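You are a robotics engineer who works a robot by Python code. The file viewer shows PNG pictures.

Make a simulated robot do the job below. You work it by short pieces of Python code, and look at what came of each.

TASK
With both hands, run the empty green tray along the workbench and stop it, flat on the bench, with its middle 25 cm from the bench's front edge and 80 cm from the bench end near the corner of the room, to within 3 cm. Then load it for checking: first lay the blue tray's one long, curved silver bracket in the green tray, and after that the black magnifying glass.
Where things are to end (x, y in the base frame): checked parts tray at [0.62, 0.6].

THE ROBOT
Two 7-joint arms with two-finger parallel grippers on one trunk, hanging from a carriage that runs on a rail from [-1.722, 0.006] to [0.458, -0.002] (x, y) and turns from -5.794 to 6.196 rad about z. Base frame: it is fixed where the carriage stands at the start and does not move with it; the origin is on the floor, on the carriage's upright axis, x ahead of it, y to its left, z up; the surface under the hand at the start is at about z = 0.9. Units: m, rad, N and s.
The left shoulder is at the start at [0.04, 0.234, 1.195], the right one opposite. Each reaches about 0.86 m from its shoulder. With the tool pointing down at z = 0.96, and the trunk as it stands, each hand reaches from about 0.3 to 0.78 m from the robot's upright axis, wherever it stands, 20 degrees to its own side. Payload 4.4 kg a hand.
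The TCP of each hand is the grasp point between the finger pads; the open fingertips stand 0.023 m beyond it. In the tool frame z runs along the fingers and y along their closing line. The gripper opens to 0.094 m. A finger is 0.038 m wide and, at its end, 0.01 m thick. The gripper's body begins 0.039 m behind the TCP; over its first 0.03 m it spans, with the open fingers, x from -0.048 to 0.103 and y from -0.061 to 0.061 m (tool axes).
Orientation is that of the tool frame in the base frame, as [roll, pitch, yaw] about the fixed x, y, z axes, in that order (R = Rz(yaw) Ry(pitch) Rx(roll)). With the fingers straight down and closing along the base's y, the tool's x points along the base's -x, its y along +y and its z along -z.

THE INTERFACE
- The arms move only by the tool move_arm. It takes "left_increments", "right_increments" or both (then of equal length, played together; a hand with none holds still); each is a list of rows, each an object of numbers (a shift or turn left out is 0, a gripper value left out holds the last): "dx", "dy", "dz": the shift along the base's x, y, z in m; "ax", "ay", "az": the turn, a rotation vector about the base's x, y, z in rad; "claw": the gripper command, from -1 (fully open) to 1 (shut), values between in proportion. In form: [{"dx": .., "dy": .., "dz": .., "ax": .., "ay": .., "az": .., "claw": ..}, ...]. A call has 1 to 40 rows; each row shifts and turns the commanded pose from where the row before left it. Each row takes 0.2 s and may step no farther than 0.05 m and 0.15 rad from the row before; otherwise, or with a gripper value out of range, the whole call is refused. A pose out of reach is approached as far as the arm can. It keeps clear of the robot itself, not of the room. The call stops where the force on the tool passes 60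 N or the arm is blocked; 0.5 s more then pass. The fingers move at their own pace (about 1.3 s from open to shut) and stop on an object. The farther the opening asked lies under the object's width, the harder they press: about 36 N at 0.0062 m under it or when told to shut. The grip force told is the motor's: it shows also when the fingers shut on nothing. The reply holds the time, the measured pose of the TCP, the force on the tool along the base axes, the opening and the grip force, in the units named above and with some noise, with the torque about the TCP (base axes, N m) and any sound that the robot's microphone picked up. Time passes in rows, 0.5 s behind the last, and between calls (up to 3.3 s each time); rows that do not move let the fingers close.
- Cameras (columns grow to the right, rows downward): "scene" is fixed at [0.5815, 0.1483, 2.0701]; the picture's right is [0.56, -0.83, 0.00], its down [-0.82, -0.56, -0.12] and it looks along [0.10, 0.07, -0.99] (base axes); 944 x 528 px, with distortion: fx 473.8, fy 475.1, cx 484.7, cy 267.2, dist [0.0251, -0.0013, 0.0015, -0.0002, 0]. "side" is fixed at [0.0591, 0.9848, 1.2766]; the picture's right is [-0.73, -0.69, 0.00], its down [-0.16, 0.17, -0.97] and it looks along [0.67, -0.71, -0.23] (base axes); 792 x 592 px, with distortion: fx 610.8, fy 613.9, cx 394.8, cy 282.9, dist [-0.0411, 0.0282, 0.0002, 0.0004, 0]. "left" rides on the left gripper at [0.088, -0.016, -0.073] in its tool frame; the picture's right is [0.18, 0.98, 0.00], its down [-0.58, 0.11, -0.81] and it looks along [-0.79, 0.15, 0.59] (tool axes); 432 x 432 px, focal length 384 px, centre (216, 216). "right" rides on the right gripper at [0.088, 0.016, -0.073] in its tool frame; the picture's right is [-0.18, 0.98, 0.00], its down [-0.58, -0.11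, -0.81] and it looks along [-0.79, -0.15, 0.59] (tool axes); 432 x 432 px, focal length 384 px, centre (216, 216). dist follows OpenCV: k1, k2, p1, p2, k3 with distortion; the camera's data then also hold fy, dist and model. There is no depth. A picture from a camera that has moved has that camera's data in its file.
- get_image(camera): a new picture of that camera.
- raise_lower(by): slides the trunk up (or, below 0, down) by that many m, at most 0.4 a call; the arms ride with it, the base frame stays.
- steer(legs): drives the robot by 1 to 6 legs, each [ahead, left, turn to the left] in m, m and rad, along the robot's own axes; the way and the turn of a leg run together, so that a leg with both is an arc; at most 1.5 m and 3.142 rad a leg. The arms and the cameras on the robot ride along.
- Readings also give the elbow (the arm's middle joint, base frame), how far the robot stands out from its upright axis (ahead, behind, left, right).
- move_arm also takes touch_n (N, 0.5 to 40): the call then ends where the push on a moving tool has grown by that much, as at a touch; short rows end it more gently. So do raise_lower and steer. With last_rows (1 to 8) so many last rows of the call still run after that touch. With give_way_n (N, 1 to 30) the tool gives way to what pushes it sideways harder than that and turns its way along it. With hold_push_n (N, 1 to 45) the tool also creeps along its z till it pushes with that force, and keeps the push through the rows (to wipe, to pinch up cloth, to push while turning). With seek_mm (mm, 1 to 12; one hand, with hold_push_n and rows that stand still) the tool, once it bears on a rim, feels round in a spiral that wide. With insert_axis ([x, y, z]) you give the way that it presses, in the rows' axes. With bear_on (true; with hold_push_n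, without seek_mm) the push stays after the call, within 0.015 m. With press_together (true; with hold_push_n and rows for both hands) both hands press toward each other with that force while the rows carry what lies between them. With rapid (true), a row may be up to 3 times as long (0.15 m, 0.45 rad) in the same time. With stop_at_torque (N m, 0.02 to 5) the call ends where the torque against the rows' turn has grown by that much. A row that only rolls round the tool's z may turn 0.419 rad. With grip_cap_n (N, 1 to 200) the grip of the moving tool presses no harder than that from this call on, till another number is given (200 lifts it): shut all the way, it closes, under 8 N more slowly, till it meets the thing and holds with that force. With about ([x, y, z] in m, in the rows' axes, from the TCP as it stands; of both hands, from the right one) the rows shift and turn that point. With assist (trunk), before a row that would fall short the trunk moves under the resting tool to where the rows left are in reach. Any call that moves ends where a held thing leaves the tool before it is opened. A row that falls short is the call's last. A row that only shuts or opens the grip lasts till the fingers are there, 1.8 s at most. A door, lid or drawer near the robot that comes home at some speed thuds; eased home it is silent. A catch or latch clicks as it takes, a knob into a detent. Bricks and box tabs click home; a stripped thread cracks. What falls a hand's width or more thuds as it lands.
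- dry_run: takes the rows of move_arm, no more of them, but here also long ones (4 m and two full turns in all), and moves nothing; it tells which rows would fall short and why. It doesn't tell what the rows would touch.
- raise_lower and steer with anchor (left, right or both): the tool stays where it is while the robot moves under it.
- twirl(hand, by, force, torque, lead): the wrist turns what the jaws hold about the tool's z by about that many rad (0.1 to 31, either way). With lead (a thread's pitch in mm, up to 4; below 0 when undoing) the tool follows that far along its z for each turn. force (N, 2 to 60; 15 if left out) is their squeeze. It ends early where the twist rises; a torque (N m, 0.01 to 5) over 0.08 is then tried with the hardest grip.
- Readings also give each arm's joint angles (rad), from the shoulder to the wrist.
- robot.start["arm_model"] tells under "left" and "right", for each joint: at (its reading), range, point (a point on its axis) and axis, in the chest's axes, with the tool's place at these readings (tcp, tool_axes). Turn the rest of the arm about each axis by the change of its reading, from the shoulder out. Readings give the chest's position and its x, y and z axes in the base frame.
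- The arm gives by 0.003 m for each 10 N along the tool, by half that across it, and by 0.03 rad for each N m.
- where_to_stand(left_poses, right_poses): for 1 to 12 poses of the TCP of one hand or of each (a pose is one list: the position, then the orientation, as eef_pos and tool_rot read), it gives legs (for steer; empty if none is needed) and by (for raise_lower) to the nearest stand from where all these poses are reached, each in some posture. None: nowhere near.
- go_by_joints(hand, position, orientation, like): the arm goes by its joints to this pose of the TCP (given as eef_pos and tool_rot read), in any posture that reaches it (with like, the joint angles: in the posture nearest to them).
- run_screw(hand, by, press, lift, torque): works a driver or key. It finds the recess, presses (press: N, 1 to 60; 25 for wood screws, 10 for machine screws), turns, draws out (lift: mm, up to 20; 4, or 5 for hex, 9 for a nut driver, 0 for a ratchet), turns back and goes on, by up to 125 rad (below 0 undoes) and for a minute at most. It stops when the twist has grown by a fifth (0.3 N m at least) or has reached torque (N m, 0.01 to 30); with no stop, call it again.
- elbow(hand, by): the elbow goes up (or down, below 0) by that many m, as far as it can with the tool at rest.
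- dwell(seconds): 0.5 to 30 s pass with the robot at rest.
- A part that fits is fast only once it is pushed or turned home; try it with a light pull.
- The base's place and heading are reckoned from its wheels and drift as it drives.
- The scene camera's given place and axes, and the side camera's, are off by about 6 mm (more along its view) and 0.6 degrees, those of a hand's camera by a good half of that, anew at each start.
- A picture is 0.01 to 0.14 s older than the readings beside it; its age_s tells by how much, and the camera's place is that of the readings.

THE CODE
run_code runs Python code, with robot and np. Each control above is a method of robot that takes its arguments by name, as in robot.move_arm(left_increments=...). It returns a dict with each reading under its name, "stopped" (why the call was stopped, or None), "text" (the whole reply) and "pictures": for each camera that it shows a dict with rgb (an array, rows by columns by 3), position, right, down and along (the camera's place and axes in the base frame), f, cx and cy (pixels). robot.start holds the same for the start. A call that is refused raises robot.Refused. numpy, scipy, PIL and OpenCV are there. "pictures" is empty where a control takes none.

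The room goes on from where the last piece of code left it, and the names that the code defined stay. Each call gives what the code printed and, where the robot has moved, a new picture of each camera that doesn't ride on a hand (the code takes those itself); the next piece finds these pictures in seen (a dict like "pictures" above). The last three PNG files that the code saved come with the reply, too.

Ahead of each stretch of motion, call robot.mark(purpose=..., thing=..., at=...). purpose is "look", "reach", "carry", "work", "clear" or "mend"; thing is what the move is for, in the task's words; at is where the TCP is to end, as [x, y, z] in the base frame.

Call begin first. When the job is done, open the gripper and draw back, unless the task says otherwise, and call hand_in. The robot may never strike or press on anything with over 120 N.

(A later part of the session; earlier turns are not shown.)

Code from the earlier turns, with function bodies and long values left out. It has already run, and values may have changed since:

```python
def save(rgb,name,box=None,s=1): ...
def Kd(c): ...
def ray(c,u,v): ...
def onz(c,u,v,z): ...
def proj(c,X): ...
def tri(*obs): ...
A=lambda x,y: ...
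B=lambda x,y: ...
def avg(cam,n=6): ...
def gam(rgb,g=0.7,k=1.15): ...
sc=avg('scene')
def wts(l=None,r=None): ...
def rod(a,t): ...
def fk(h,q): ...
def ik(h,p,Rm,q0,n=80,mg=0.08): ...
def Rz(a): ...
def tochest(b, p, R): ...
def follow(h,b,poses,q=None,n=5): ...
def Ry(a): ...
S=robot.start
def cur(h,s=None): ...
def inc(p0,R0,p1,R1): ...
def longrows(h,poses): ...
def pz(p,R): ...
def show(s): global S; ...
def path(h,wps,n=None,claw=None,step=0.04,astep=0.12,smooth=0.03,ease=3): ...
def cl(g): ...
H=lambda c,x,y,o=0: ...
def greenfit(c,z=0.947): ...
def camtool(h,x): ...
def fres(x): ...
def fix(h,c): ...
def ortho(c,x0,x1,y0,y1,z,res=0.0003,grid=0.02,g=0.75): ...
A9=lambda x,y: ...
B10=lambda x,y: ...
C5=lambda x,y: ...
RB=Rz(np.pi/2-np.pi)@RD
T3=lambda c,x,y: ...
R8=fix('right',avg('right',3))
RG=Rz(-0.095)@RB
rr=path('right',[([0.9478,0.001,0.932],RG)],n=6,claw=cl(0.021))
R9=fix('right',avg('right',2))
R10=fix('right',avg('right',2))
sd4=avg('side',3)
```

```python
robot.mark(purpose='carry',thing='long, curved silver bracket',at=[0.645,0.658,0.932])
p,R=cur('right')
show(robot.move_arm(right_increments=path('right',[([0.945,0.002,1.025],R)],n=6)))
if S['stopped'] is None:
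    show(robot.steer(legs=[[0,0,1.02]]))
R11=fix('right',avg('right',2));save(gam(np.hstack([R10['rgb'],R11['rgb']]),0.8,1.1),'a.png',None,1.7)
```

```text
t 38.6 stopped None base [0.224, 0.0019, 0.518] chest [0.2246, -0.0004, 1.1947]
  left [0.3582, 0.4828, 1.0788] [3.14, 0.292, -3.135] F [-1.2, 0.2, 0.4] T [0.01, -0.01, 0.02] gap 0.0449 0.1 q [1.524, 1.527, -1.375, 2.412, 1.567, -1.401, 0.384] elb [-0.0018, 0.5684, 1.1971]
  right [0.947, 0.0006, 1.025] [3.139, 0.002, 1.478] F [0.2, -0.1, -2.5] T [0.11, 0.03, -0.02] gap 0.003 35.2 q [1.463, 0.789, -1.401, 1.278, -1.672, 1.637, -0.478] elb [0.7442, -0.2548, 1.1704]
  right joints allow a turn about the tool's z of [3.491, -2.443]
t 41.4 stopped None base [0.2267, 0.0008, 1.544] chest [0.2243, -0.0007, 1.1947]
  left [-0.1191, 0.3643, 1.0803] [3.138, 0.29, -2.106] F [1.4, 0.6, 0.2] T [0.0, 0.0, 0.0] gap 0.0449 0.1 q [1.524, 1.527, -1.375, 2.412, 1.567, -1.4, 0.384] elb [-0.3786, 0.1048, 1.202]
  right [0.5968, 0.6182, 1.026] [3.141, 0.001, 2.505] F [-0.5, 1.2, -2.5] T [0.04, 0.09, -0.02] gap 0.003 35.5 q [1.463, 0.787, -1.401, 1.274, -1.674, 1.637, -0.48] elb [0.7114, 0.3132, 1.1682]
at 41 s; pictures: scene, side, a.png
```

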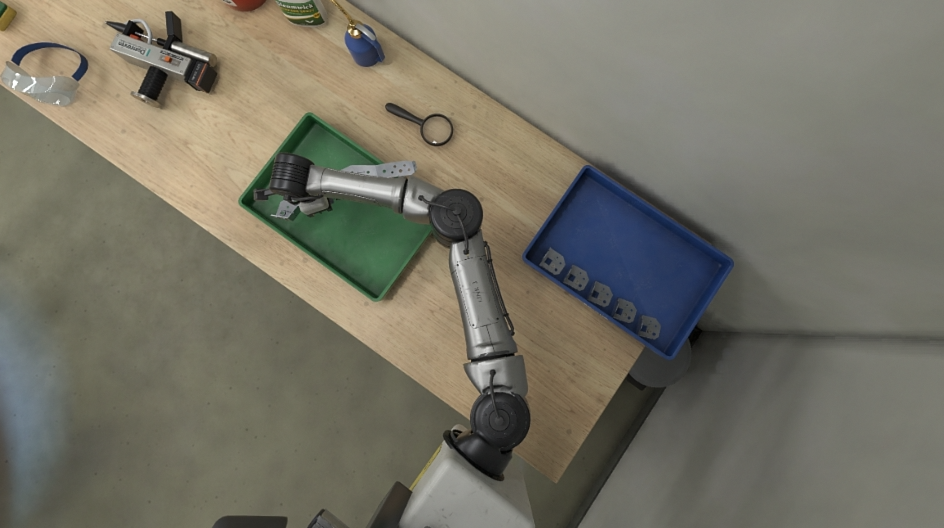

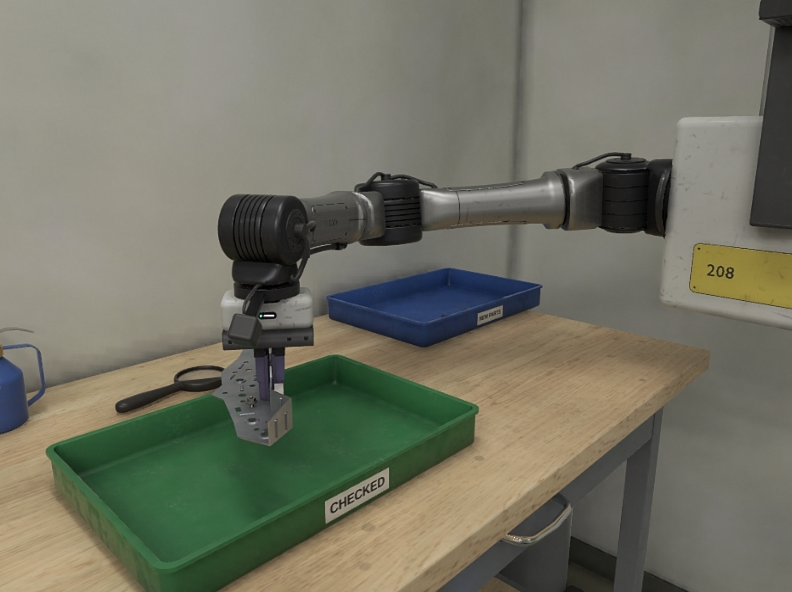

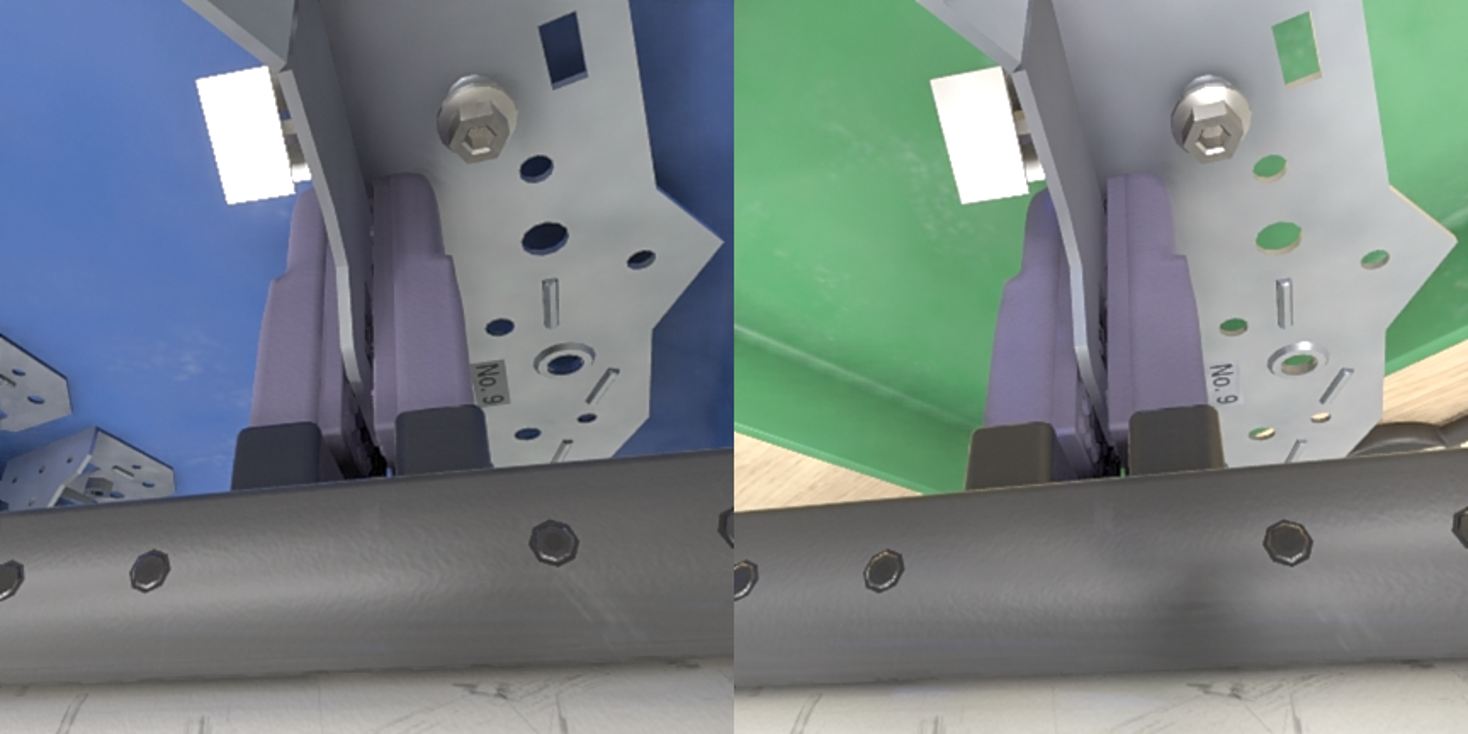

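```python
p,R=cur('right');e=R.T@(onz(seen['scene'],415,168,1.008)-p);print('far end in tool',e)
RP=Rz(-0.055)@RB
rr=path('right',[([0.645,0.658,0.995],RP),([0.645,0.658,0.942],RP)],smooth=0.015,n=16)
t=robot.dry_run(right_increments=rr)['text'];print(t,len(rr))
if t.startswith('every') and abs(e[0]+0.235)<0.018:
    show(robot.move_arm(right_increments=rr))
    if S['stopped'] is None and S['right_wrist_force'][2]<0:
        show(robot.move_arm(right_increments=[dict(dz=-0.002)]*7,touch_n=2.5))
R12=fix('right',avg('right',2));save(gam(R12['rgb'],0.8,1.1),'a.png',None,1.7)
```

```text
far end in tool [-0.2342  0.0045  0.0182]
every row is in reach 16
t 45.1 stopped None base [0.2267, 0.0007, 1.544] chest [0.2246, -0.0006, 1.1947]
  left [-0.1189, 0.3642, 1.0802] [3.139, 0.29, -2.106] F [-0.5, 0.5, -0.2] T [-0.02, -0.05, -0.02] gap 0.0449 0.1 q [1.524, 1.527, -1.375, 2.412, 1.567, -1.401, 0.384] elb [-0.3796, 0.1026, 1.2007]
  right [0.646, 0.6589, 0.9428] [-3.14, -0.002, 1.516] F [0.2, -0.5, -3.2] T [0.06, 0.02, 0.05] gap 0.003 36.1 q [1.351, 0.674, -1.388, 0.901, -1.731, 1.497, 0.246] elb [0.6763, 0.3343, 1.1339]
  right joints allow a turn about the tool's z of [2.793, -3.142]
t 47.0 stopped stopped in row 7 (right hand): the force on the tool changed by as much as was asked; the commanded pose now lies on the row's line, as far along as the tool got base [0.2267, 0.0007, 1.544] chest [0.2247, -0.0006, 1.1946]
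  left [-0.1189, 0.3642, 1.0801] [3.139, 0.29, -2.106] F [0.3, 0.4, 1.4] T [-0.01, 0.01, -0.02] gap 0.0449 0.0 q [1.524, 1.527, -1.375, 2.412, 1.567, -1.401, 0.384] elb [-0.3796, 0.1026, 1.2007]
  right [0.645, 0.6578, 0.9327] [-3.14, -0.002, 1.516] F [0.6, 0.5, -1.9] T [0.06, 0.05, -0.03] gap 0.003 36.1 q [1.339, 0.667, -1.389, 0.89, -1.735, 1.482, 0.241] elb [0.6732, 0.3337, 1.1287]
  right joints allow a turn about the tool's z of [2.793, -3.142]
  stopped in row 7 (right hand) the force on the tool changed by as much as was asked; the commanded pose now lies on the row's line, as far along as the tool got
at 47 s; pictures: scene, side, a.png
```

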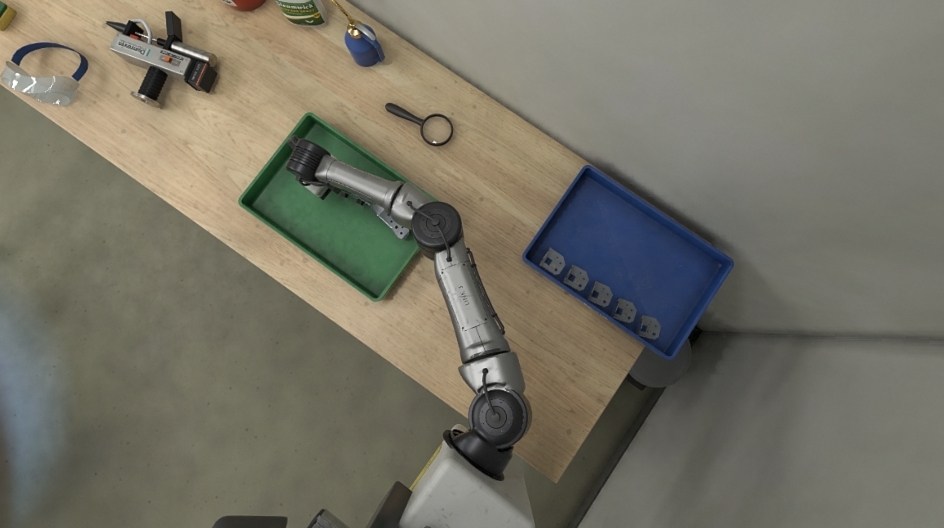

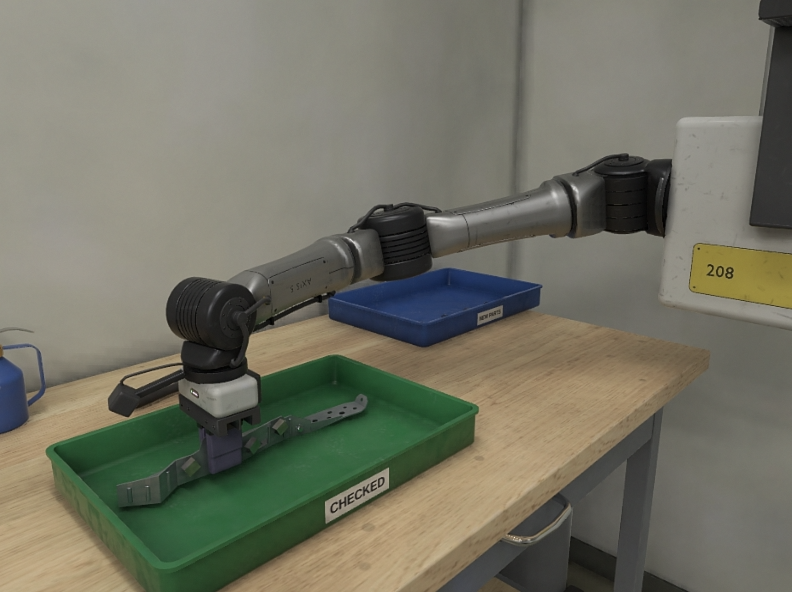

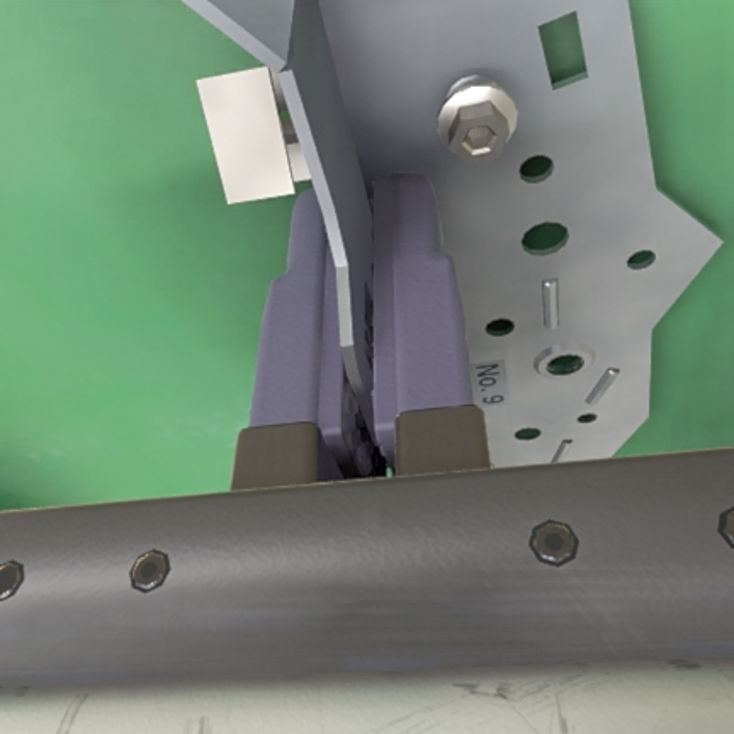

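```python
p,R=cur('right')
robot.mark(purpose='clear',thing='long, curved silver bracket',at=[0.655,0.64,1.025])
rr=path('right',[(p+[0,0,0.06],R),([0.655,0.64,1.025],R)],n=7,smooth=0.008);rr[5]['claw']=cl(0.05)
show(robot.move_arm(right_increments=[dict(claw=cl(0.02))]+rr))
if S['stopped'] is None and abs(S['right_wrist_force'][2])<1.8:
    robot.mark(purpose='reach',thing='black magnifying glass',at=[0.911,0.598,0.926])
    show(robot.steer(legs=[[0.0046,-0.2,0]]))
    RM=Rz(0.13)@RB
    rr=path('right',[([0.909,0.60,0.985],RM)],n=7)
    t=robot.dry_run(right_increments=rr)['text'];print(t)
    if S['stopped'] is None and t.startswith('every'):
        show(robot.move_arm(right_increments=rr))
        R13=fix('right',avg('right',3));save(R13['rgb'],'a.png',None,2)
        save(ortho(R13,0.85,0.98,0.47,0.66,0.909,res=0.00017,grid=0.01,g=1),'c.png')
```

```text
t 49.4 stopped None base [0.2266, 0.0008, 1.544] chest [0.2247, -0.0005, 1.1947]
  left [-0.1189, 0.3642, 1.0802] [3.139, 0.29, -2.106] F [-0.5, -0.3, -0.2] T [0.02, 0.02, 0.0] gap 0.0449 0.0 q [1.524, 1.527, -1.375, 2.412, 1.567, -1.401, 0.384] elb [-0.3796, 0.1026, 1.2007]
  right [0.6555, 0.6401, 1.0266] [-3.141, -0.004, 1.518] F [0.8, 0.3, -0.6] T [0.01, -0.01, 0.02] gap 0.0499 0.1 q [1.459, 0.768, -1.363, 1.054, -1.705, 1.639, 0.3] elb [0.7028, 0.3172, 1.1682]
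  right joints allow a turn about the tool's z of [2.618, -3.316]
t 51.6 stopped None base [0.4301, -0.0019, 1.544] chest [0.4258, -0.0017, 1.1956]
  left [0.082, 0.3637, 1.08] [3.139, 0.29, -2.106] F [0.1, 0.6, 1.0] T [0.01, 0.05, -0.01] gap 0.0449 0.0 q [1.524, 1.527, -1.375, 2.412, 1.567, -1.401, 0.384] elb [-0.1793, 0.0992, 1.2002]
  right [0.8572, 0.6392, 1.0258] [-3.14, -0.004, 1.518] F [0.2, 0.5, 0.0] T [0.03, -0.02, 0.0] gap 0.0499 0.1 q [1.459, 0.766, -1.363, 1.052, -1.705, 1.641, 0.3] elb [0.9075, 0.3167, 1.1681]
every row is in reach
t 53.4 stopped None base [0.4302, -0.0019, 1.544] chest [0.426, -0.0015, 1.1956]
  left [0.0822, 0.364, 1.08] [3.139, 0.29, -2.106] F [-0.1, 0.6, 0.0] T [-0.05, -0.02, -0.01] gap 0.0449 0.0 q [1.524, 1.527, -1.375, 2.412, 1.567, -1.401, 0.384] elb [-0.1793, 0.0992, 1.2002]
  right [0.9091, 0.5998, 0.9845] [3.136, -0.001, 1.702] F [-0.9, 0.9, -0.7] T [-0.02, 0.01, 0.0] gap 0.0499 0.1 q [1.377, 0.915, -1.368, 1.159, -1.702, 1.567, 0.075] elb [0.9452, 0.2742, 1.1533]
  right joints allow a turn about the tool's z of [2.967, -2.967]
at 53 s; pictures: scene, side, a.png, c.png
```

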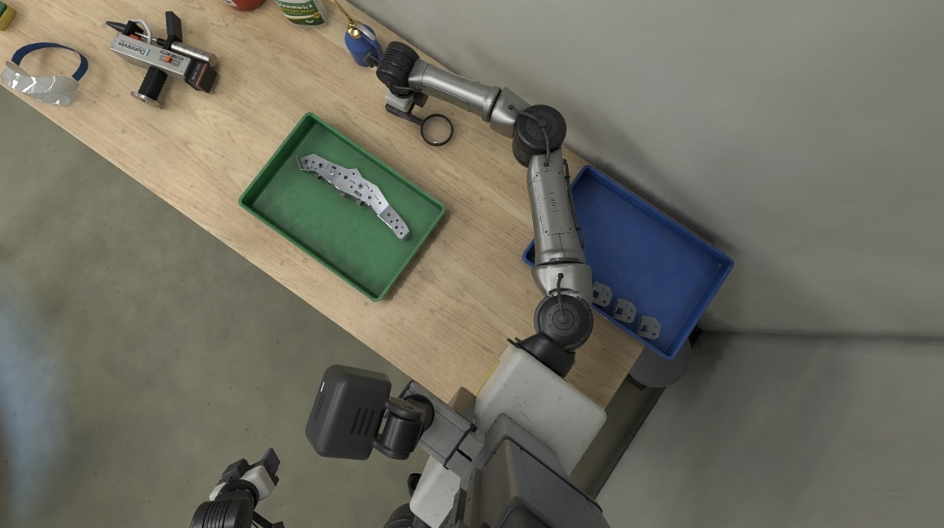

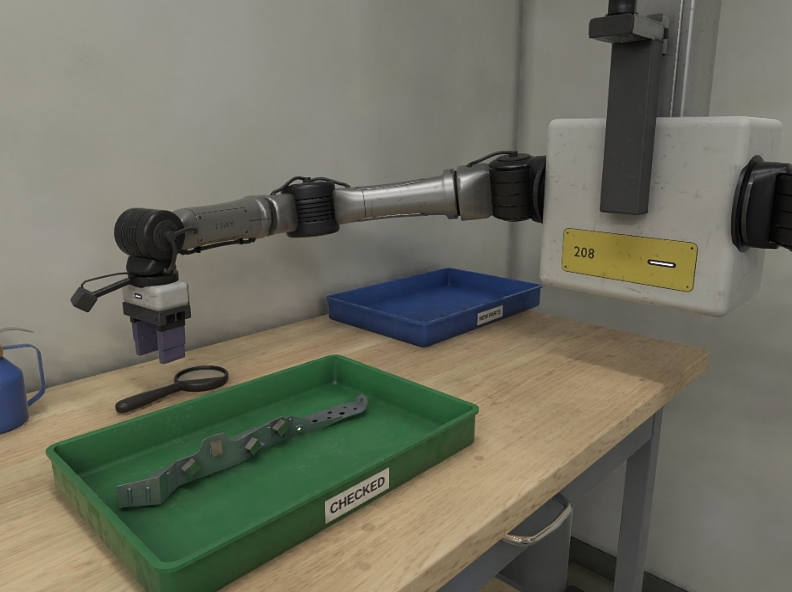

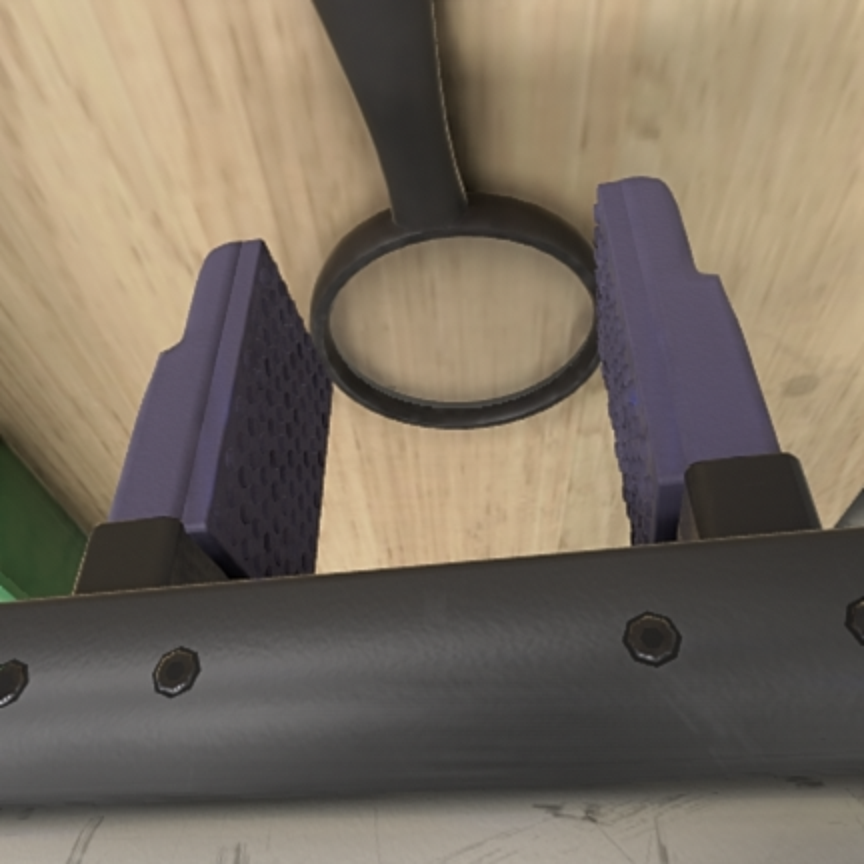

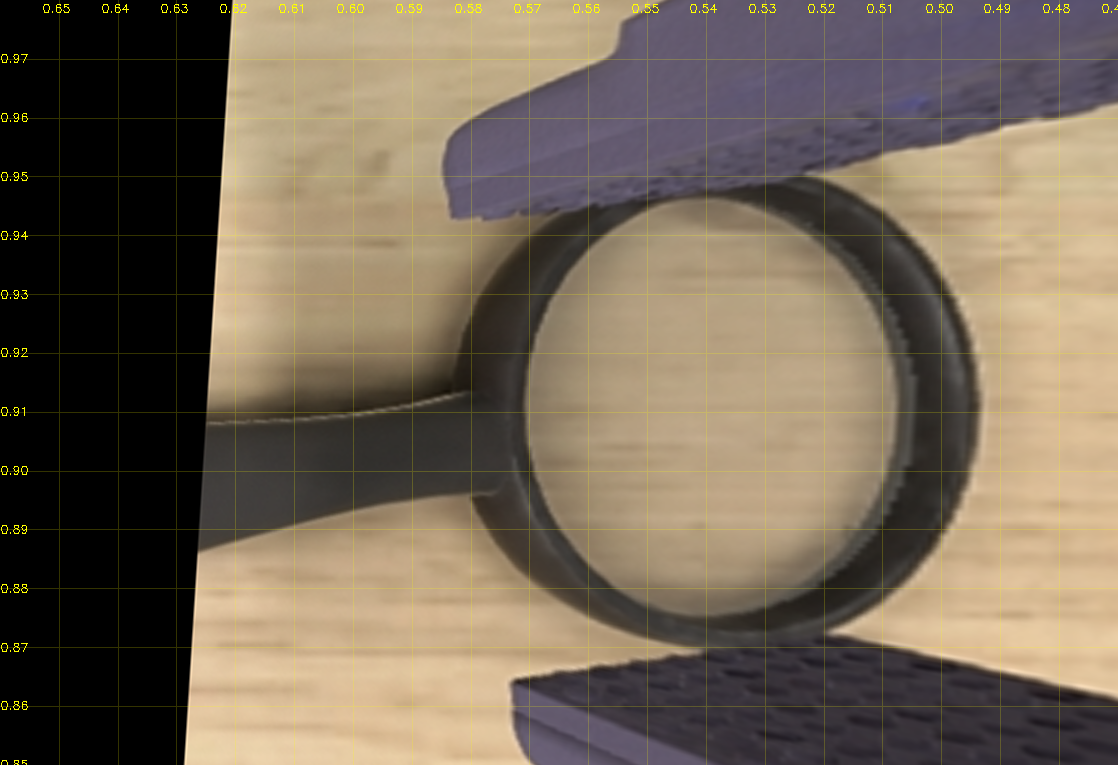

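```python
RM=Rz(0.145)@RB
show(robot.move_arm(right_increments=path('right',[([0.9005,0.605,0.9255],RM)],n=7,claw=cl(0.042))))
if abs(S['right_wrist_force'][2])<4:
    show(robot.move_arm(right_increments=[dict(claw=1.0)]+[dict(dx=0.0)]*3))
R14=fix('right',avg('right',2));save(gam(R14['rgb'],0.8,1.1),'a.png',None,2)
sd4=avg('side',2);save(gam(sd4['rgb']),'b.png',(0,280,260,450),4)
```

```text
t 55.1 stopped None base [0.4302, -0.0019, 1.544] chest [0.426, -0.0014, 1.1956]
  left [0.0822, 0.364, 1.0801] [3.139, 0.29, -2.106] F [-0.6, 0.2, -0.2] T [0.03, 0.02, -0.02] gap 0.0449 0.0 q [1.524, 1.527, -1.375, 2.412, 1.567, -1.401, 0.384] elb [-0.1793, 0.0992, 1.2002]
  right [0.9014, 0.6052, 0.9272] [-3.137, 0.005, 1.712] F [-0.4, -0.1, 0.4] T [-0.01, -0.04, 0.0] gap 0.0419 0.0 q [1.292, 0.866, -1.381, 1.094, -1.714, 1.47, 0.052] elb [0.9335, 0.2835, 1.126]
  right joints allow a turn about the tool's z of [2.967, -2.967]
t 56.7 stopped None base [0.4302, -0.0019, 1.544] chest [0.426, -0.0014, 1.1956]
  left [0.0823, 0.3641, 1.08] [3.139, 0.29, -2.106] F [0.0, -0.4, -1.0] T [0.04, 0.01, -0.01] gap 0.0449 0.0 q [1.524, 1.527, -1.375, 2.412, 1.567, -1.401, 0.384] elb [-0.1793, 0.0992, 1.2002]
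  right [0.9015, 0.6052, 0.9272] [-3.137, 0.003, 1.712] F [0.4, 0.9, -0.6] T [0.01, 0.02, -0.03] gap 0.0205 36.4 q [1.292, 0.866, -1.381, 1.096, -1.714, 1.47, 0.052] elb [0.9347, 0.2829, 1.1242]
  left_mean force [-0.17, 0.03, -0.15]
  right_mean force [-0.05, 0.14, 0.1]
  right joints allow a turn about the tool's z of [2.967, -2.967]
at 57 s; pictures: scene, side, a.png, b.png
```

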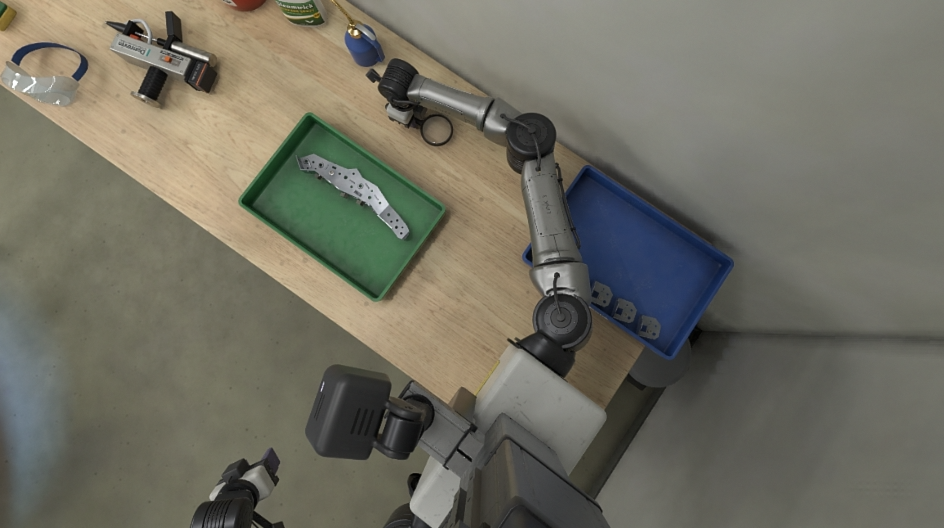

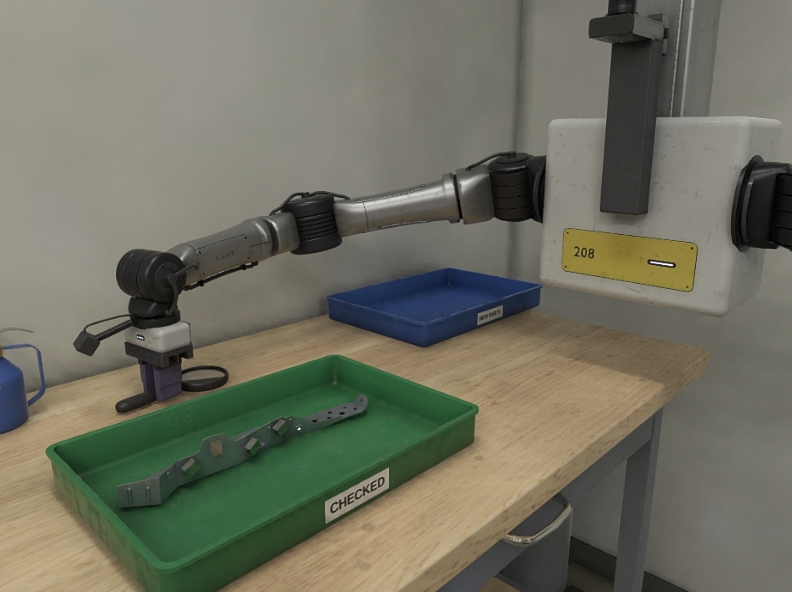

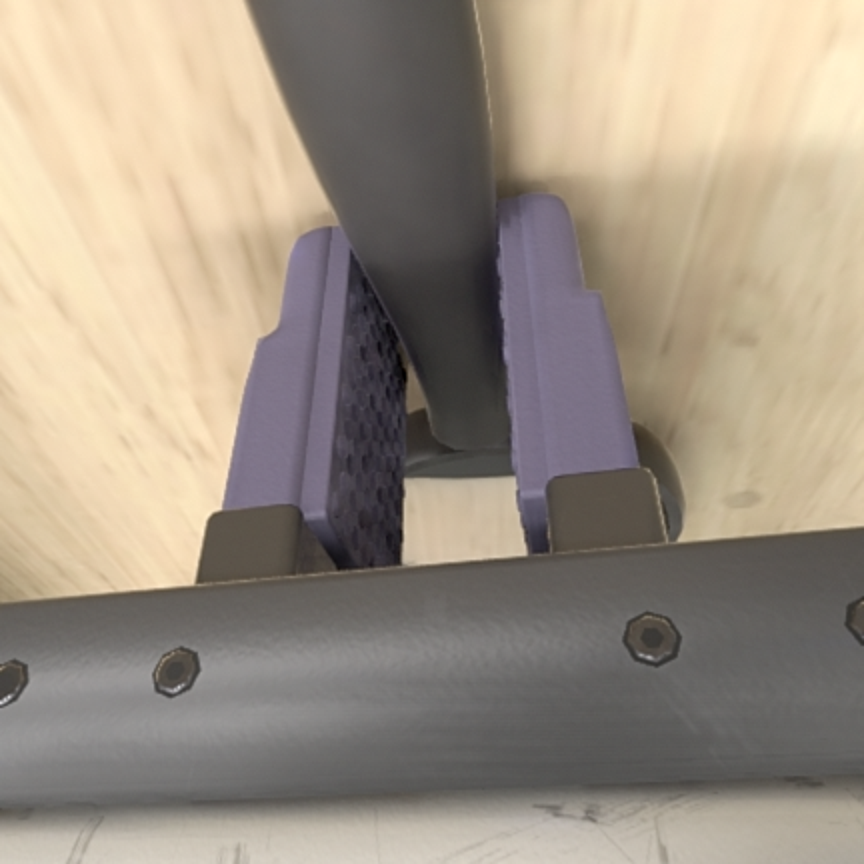

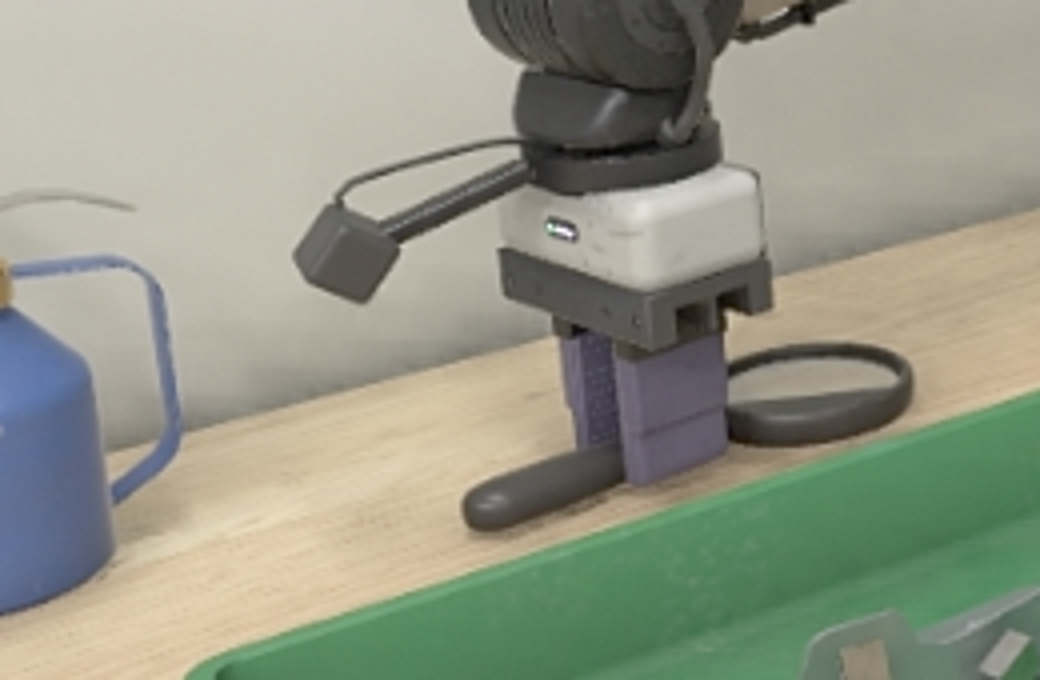

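```python
pg,Rg=cur('right')
robot.mark(purpose='carry',thing='black magnifying glass',at=[0.555,0.615,0.93])
show(robot.move_arm(right_increments=[dict(dz=d) for d in (0.003,0.008,0.012,0.009,0.003)]))
R15=fix('right',avg('right',2));save(gam(np.hstack([R14['rgb'],R15['rgb']]),0.8,1.1),'a.png',None,1.5)
sd4=avg('side',2);save(gam(sd4['rgb']),'b.png',(0,280,260,450),4)
```

```text
t 58.2 stopped None base [0.4302, -0.0019, 1.544] chest [0.426, -0.0014, 1.1956]
  left [0.0822, 0.3641, 1.0801] [3.139, 0.29, -2.106] F [-0.1, -0.1, 0.9] T [-0.04, 0.03, 0.03] gap 0.0449 0.1 q [1.524, 1.527, -1.375, 2.412, 1.567, -1.401, 0.384] elb [-0.1793, 0.0992, 1.2002]
  right [0.9005, 0.6062, 0.9614] [-3.137, 0.003, 1.712] F [-0.6, 0.1, -0.9] T [0.05, 0.05, 0.02] gap 0.0205 36.5 q [1.339, 0.883, -1.368, 1.126, -1.707, 1.529, 0.063] elb [0.9376, 0.2817, 1.1434]
  right joints allow a turn about the tool's z of [2.967, -2.967]
at 58 s; pictures: scene, side, a.png, b.png
```

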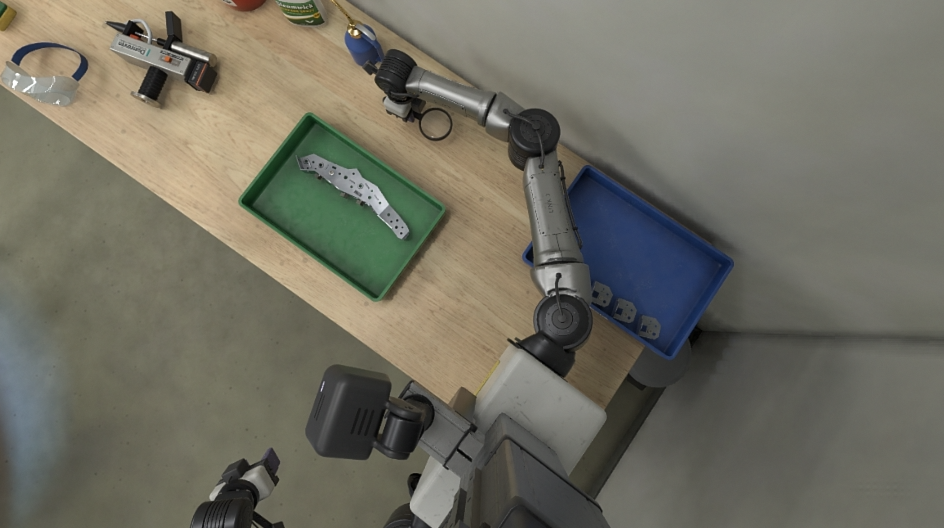

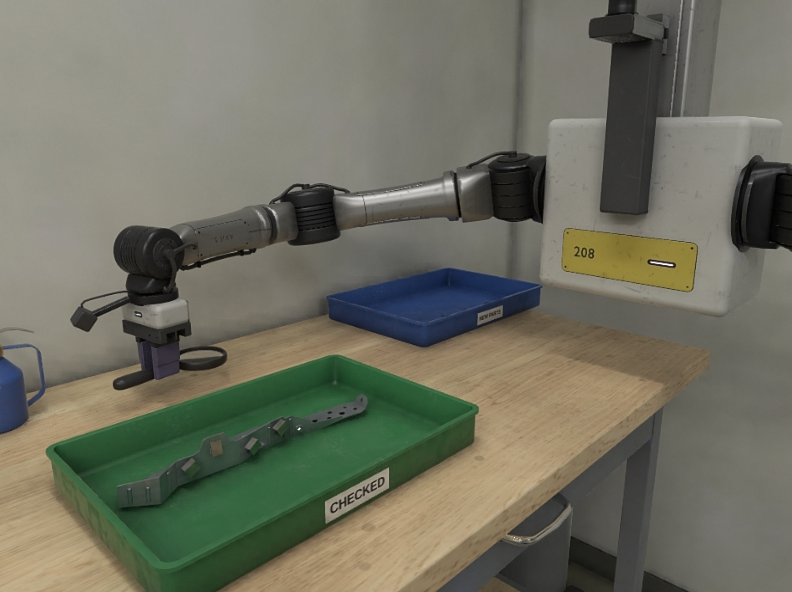

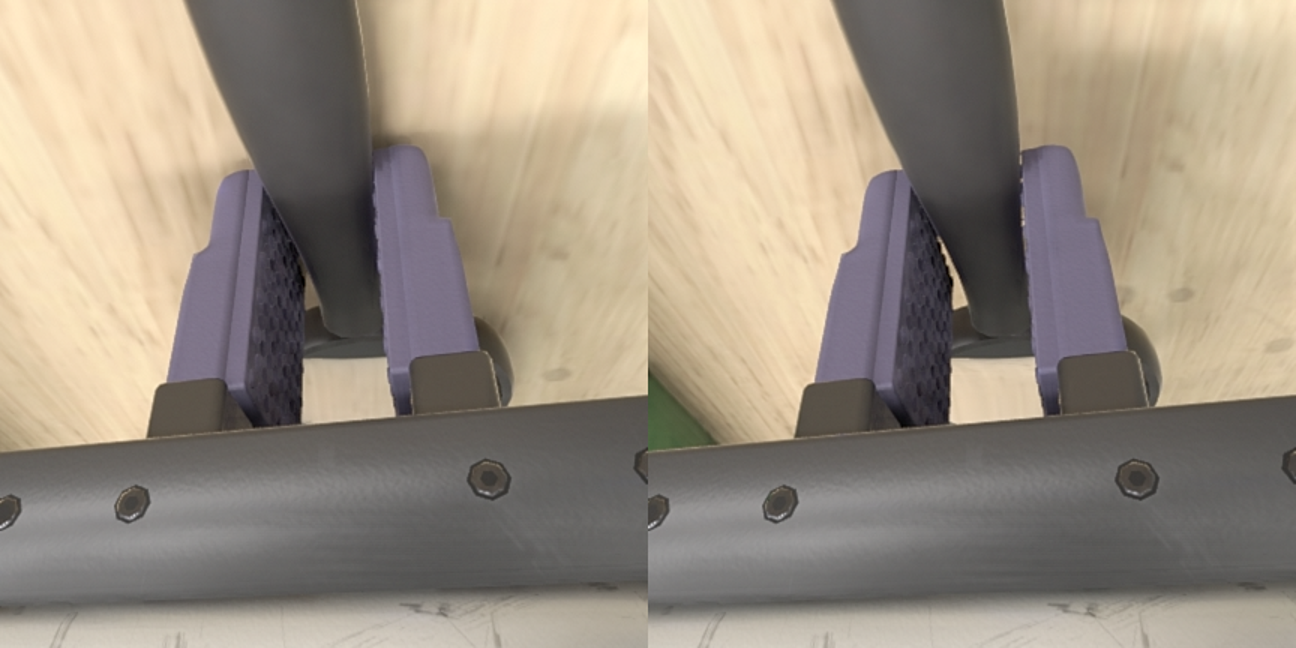

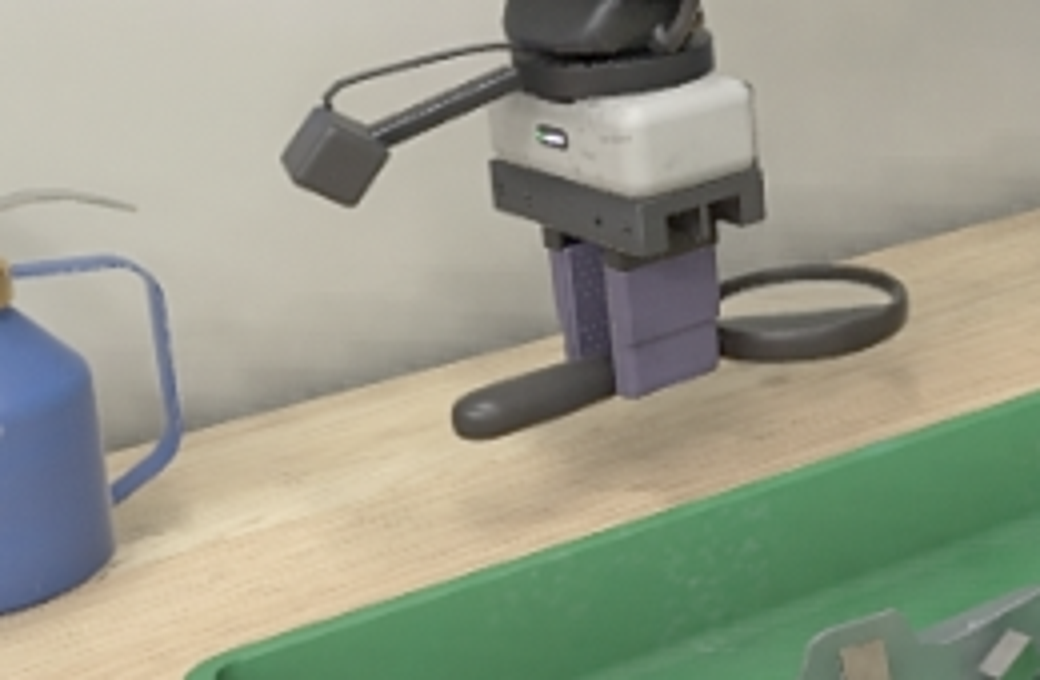

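```python
p,R=cur('right');RQ=Rz(-0.14)@R
rr=path('right',[([0.875,0.607,1.012],R),([0.565,0.615,1.012],RQ),([0.556,0.615,0.938],RQ)],n=19,smooth=0.022)
t=robot.dry_run(right_increments=rr)['text'];print(t)
if t.startswith('every'):
    show(robot.move_arm(right_increments=rr))
    if S['stopped'] is None and S['right_wrist_force'][2]<1.5:
        show(robot.move_arm(right_increments=[dict(dz=-0.002)]*6,touch_n=2.0))
R16=fix('right',avg('right',2));save(gam(np.hstack([R15['rgb'],R16['rgb']]),0.8,1.1),'a.png',None,1.5)
```

```text
every row is in reach
t 62.4 stopped None base [0.4302, -0.0019, 1.544] chest [0.426, -0.0015, 1.1953]
  left [0.0823, 0.364, 1.08] [3.139, 0.29, -2.106] F [-0.9, 0.3, -0.4] T [-0.03, 0.02, 0.02] gap 0.0449 0.0 q [1.524, 1.527, -1.375, 2.412, 1.567, -1.401, 0.384] elb [-0.1793, 0.0992, 1.2002]
  right [0.5562, 0.6145, 0.9382] [-3.135, -0.001, 1.579] F [0.1, -1.2, -0.1] T [0.05, 0.03, 0.0] gap 0.0205 35.8 q [1.33, 0.391, -1.435, 1.29, -1.792, 1.543, 0.853] elb [0.7864, 0.3797, 1.1163]
  right joints allow a turn about the tool's z of [2.443, -3.84]
t 64.1 stopped stopped in row 6 (right hand): the force on the tool changed by as much as was asked; the commanded pose now lies on the row's line, as far along as the tool got base [0.4302, -0.0019, 1.544] chest [0.426, -0.0014, 1.1953]
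  left [0.0822, 0.364, 1.08] [3.139, 0.29, -2.106] F [0.3, 0.0, -0.3] T [-0.01, 0.03, -0.01] gap 0.0449 0.0 q [1.524, 1.527, -1.375, 2.412, 1.567, -1.401, 0.384] elb [-0.1793, 0.0992, 1.2002]
  right [0.5575, 0.6151, 0.9301] [-3.135, 0.0, 1.579] F [0.7, 0.0, 0.5] T [-0.01, 0.0, -0.06] gap 0.0205 36.3 q [1.321, 0.389, -1.438, 1.281, -1.796, 1.534, 0.846] elb [0.7826, 0.3753, 1.1082]
  right joints allow a turn about the tool's z of [2.443, -3.84]
  stopped in row 6 (right hand) the force on the tool changed by as much as was asked; the commanded pose now lies on the row's line, as far along as the tool got
at 64 s; pictures: scene, side, a.png
```

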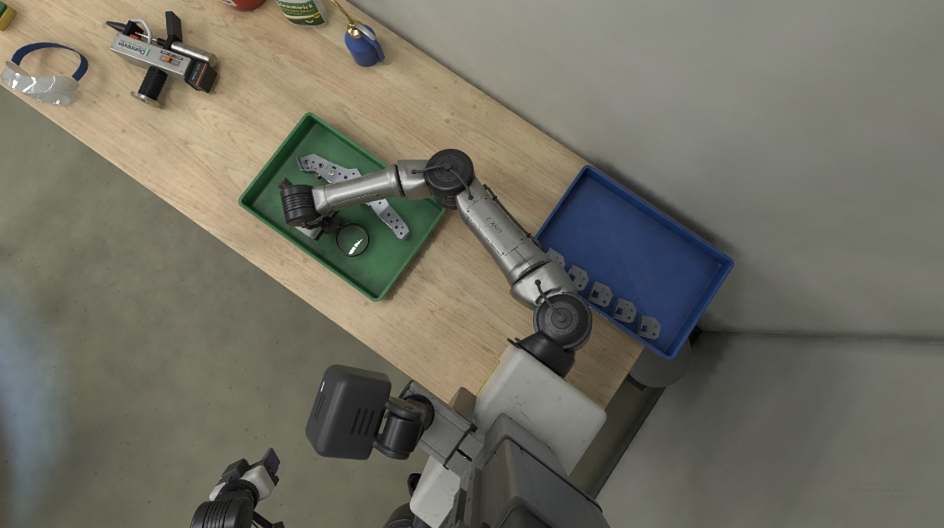

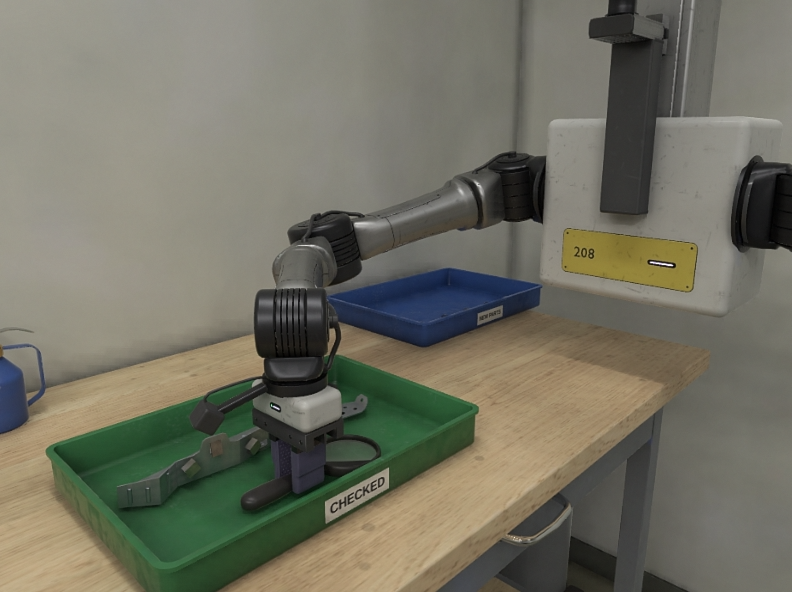

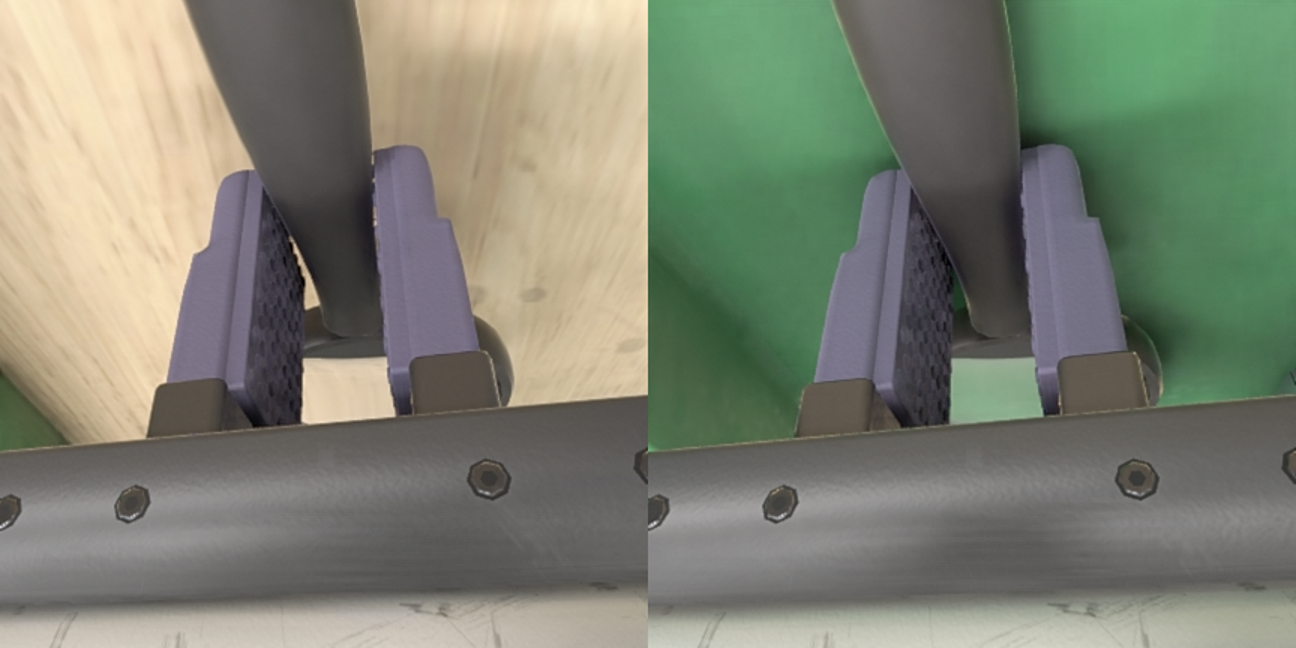

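```python
p,R=cur('right')
rr=path('right',[(p+[0,0,0.09],R),([0.56,0.38,1.12],R)],smooth=0.02);rr[3]['claw']=-1.0
rr=[dict(claw=cl(0.05))]+rr
t=robot.dry_run(right_increments=rr)['text'];print(t)
if t.startswith('every'):
    robot.mark(purpose='clear',thing='black magnifying glass',at=[0.56,0.38,1.12])
    show(robot.move_arm(right_increments=rr))
scE=avg('scene',3);sdE=avg('side',3);print(greenfit(scE))
print('front edge',[onz(scE,*uv,0.9) for uv in [(557,482),(370,348),(0,84)]])
print('corners',tri((scE,239,203),(sdE,166,569)),tri((scE,378,300),(sdE,478,407)),tri((scE,309,113),(sdE,47,450)))
save(np.vstack([sc['rgb'],scE['rgb']]),'a.png',None,1.3)
```

```text
every row is in reach
t 67.7 stopped None base [0.4302, -0.0019, 1.544] chest [0.4261, -0.0025, 1.1929]
  left [0.0822, 0.3639, 1.0801] [3.139, 0.29, -2.106] F [-0.2, -0.4, 0.8] T [0.0, 0.04, 0.03] gap 0.0449 0.1 q [1.527, 1.525, -1.372, 2.41, 1.573, -1.407, 0.384] elb [-0.1792, 0.101, 1.1977]
  right [0.5612, 0.3805, 1.1209] [-3.134, -0.001, 1.576] F [0.2, 0.4, 0.0] T [-0.01, -0.02, 0.03] gap 0.0939 0.0 q [1.658, 0.679, -1.381, 2.213, -1.368, 1.717, 1.525] elb [0.8815, 0.3378, 1.2288]
  right joints allow a turn about the tool's z of [1.571, -4.538]
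((625.9929809570312, 594.8988037109375), (425.3714904785156, 284.16424560546875), 88.92570495605469)
front edge [array([ 0.3744, -0.1965,  0.9   ]), array([0.3784, 0.3476, 0.9   ]), array([0.3971, 1.5092, 0.9   ])]
corners (array([0.4888, 0.8047, 0.9389]), [0.0019, 0.0019]) (array([0.4836, 0.3874, 0.9441]), [0.0044, 0.0044]) (array([0.7691, 0.804 , 0.9385]), [0.0008, 0.0008])
at 68 s; pictures: scene, side, a.png
```

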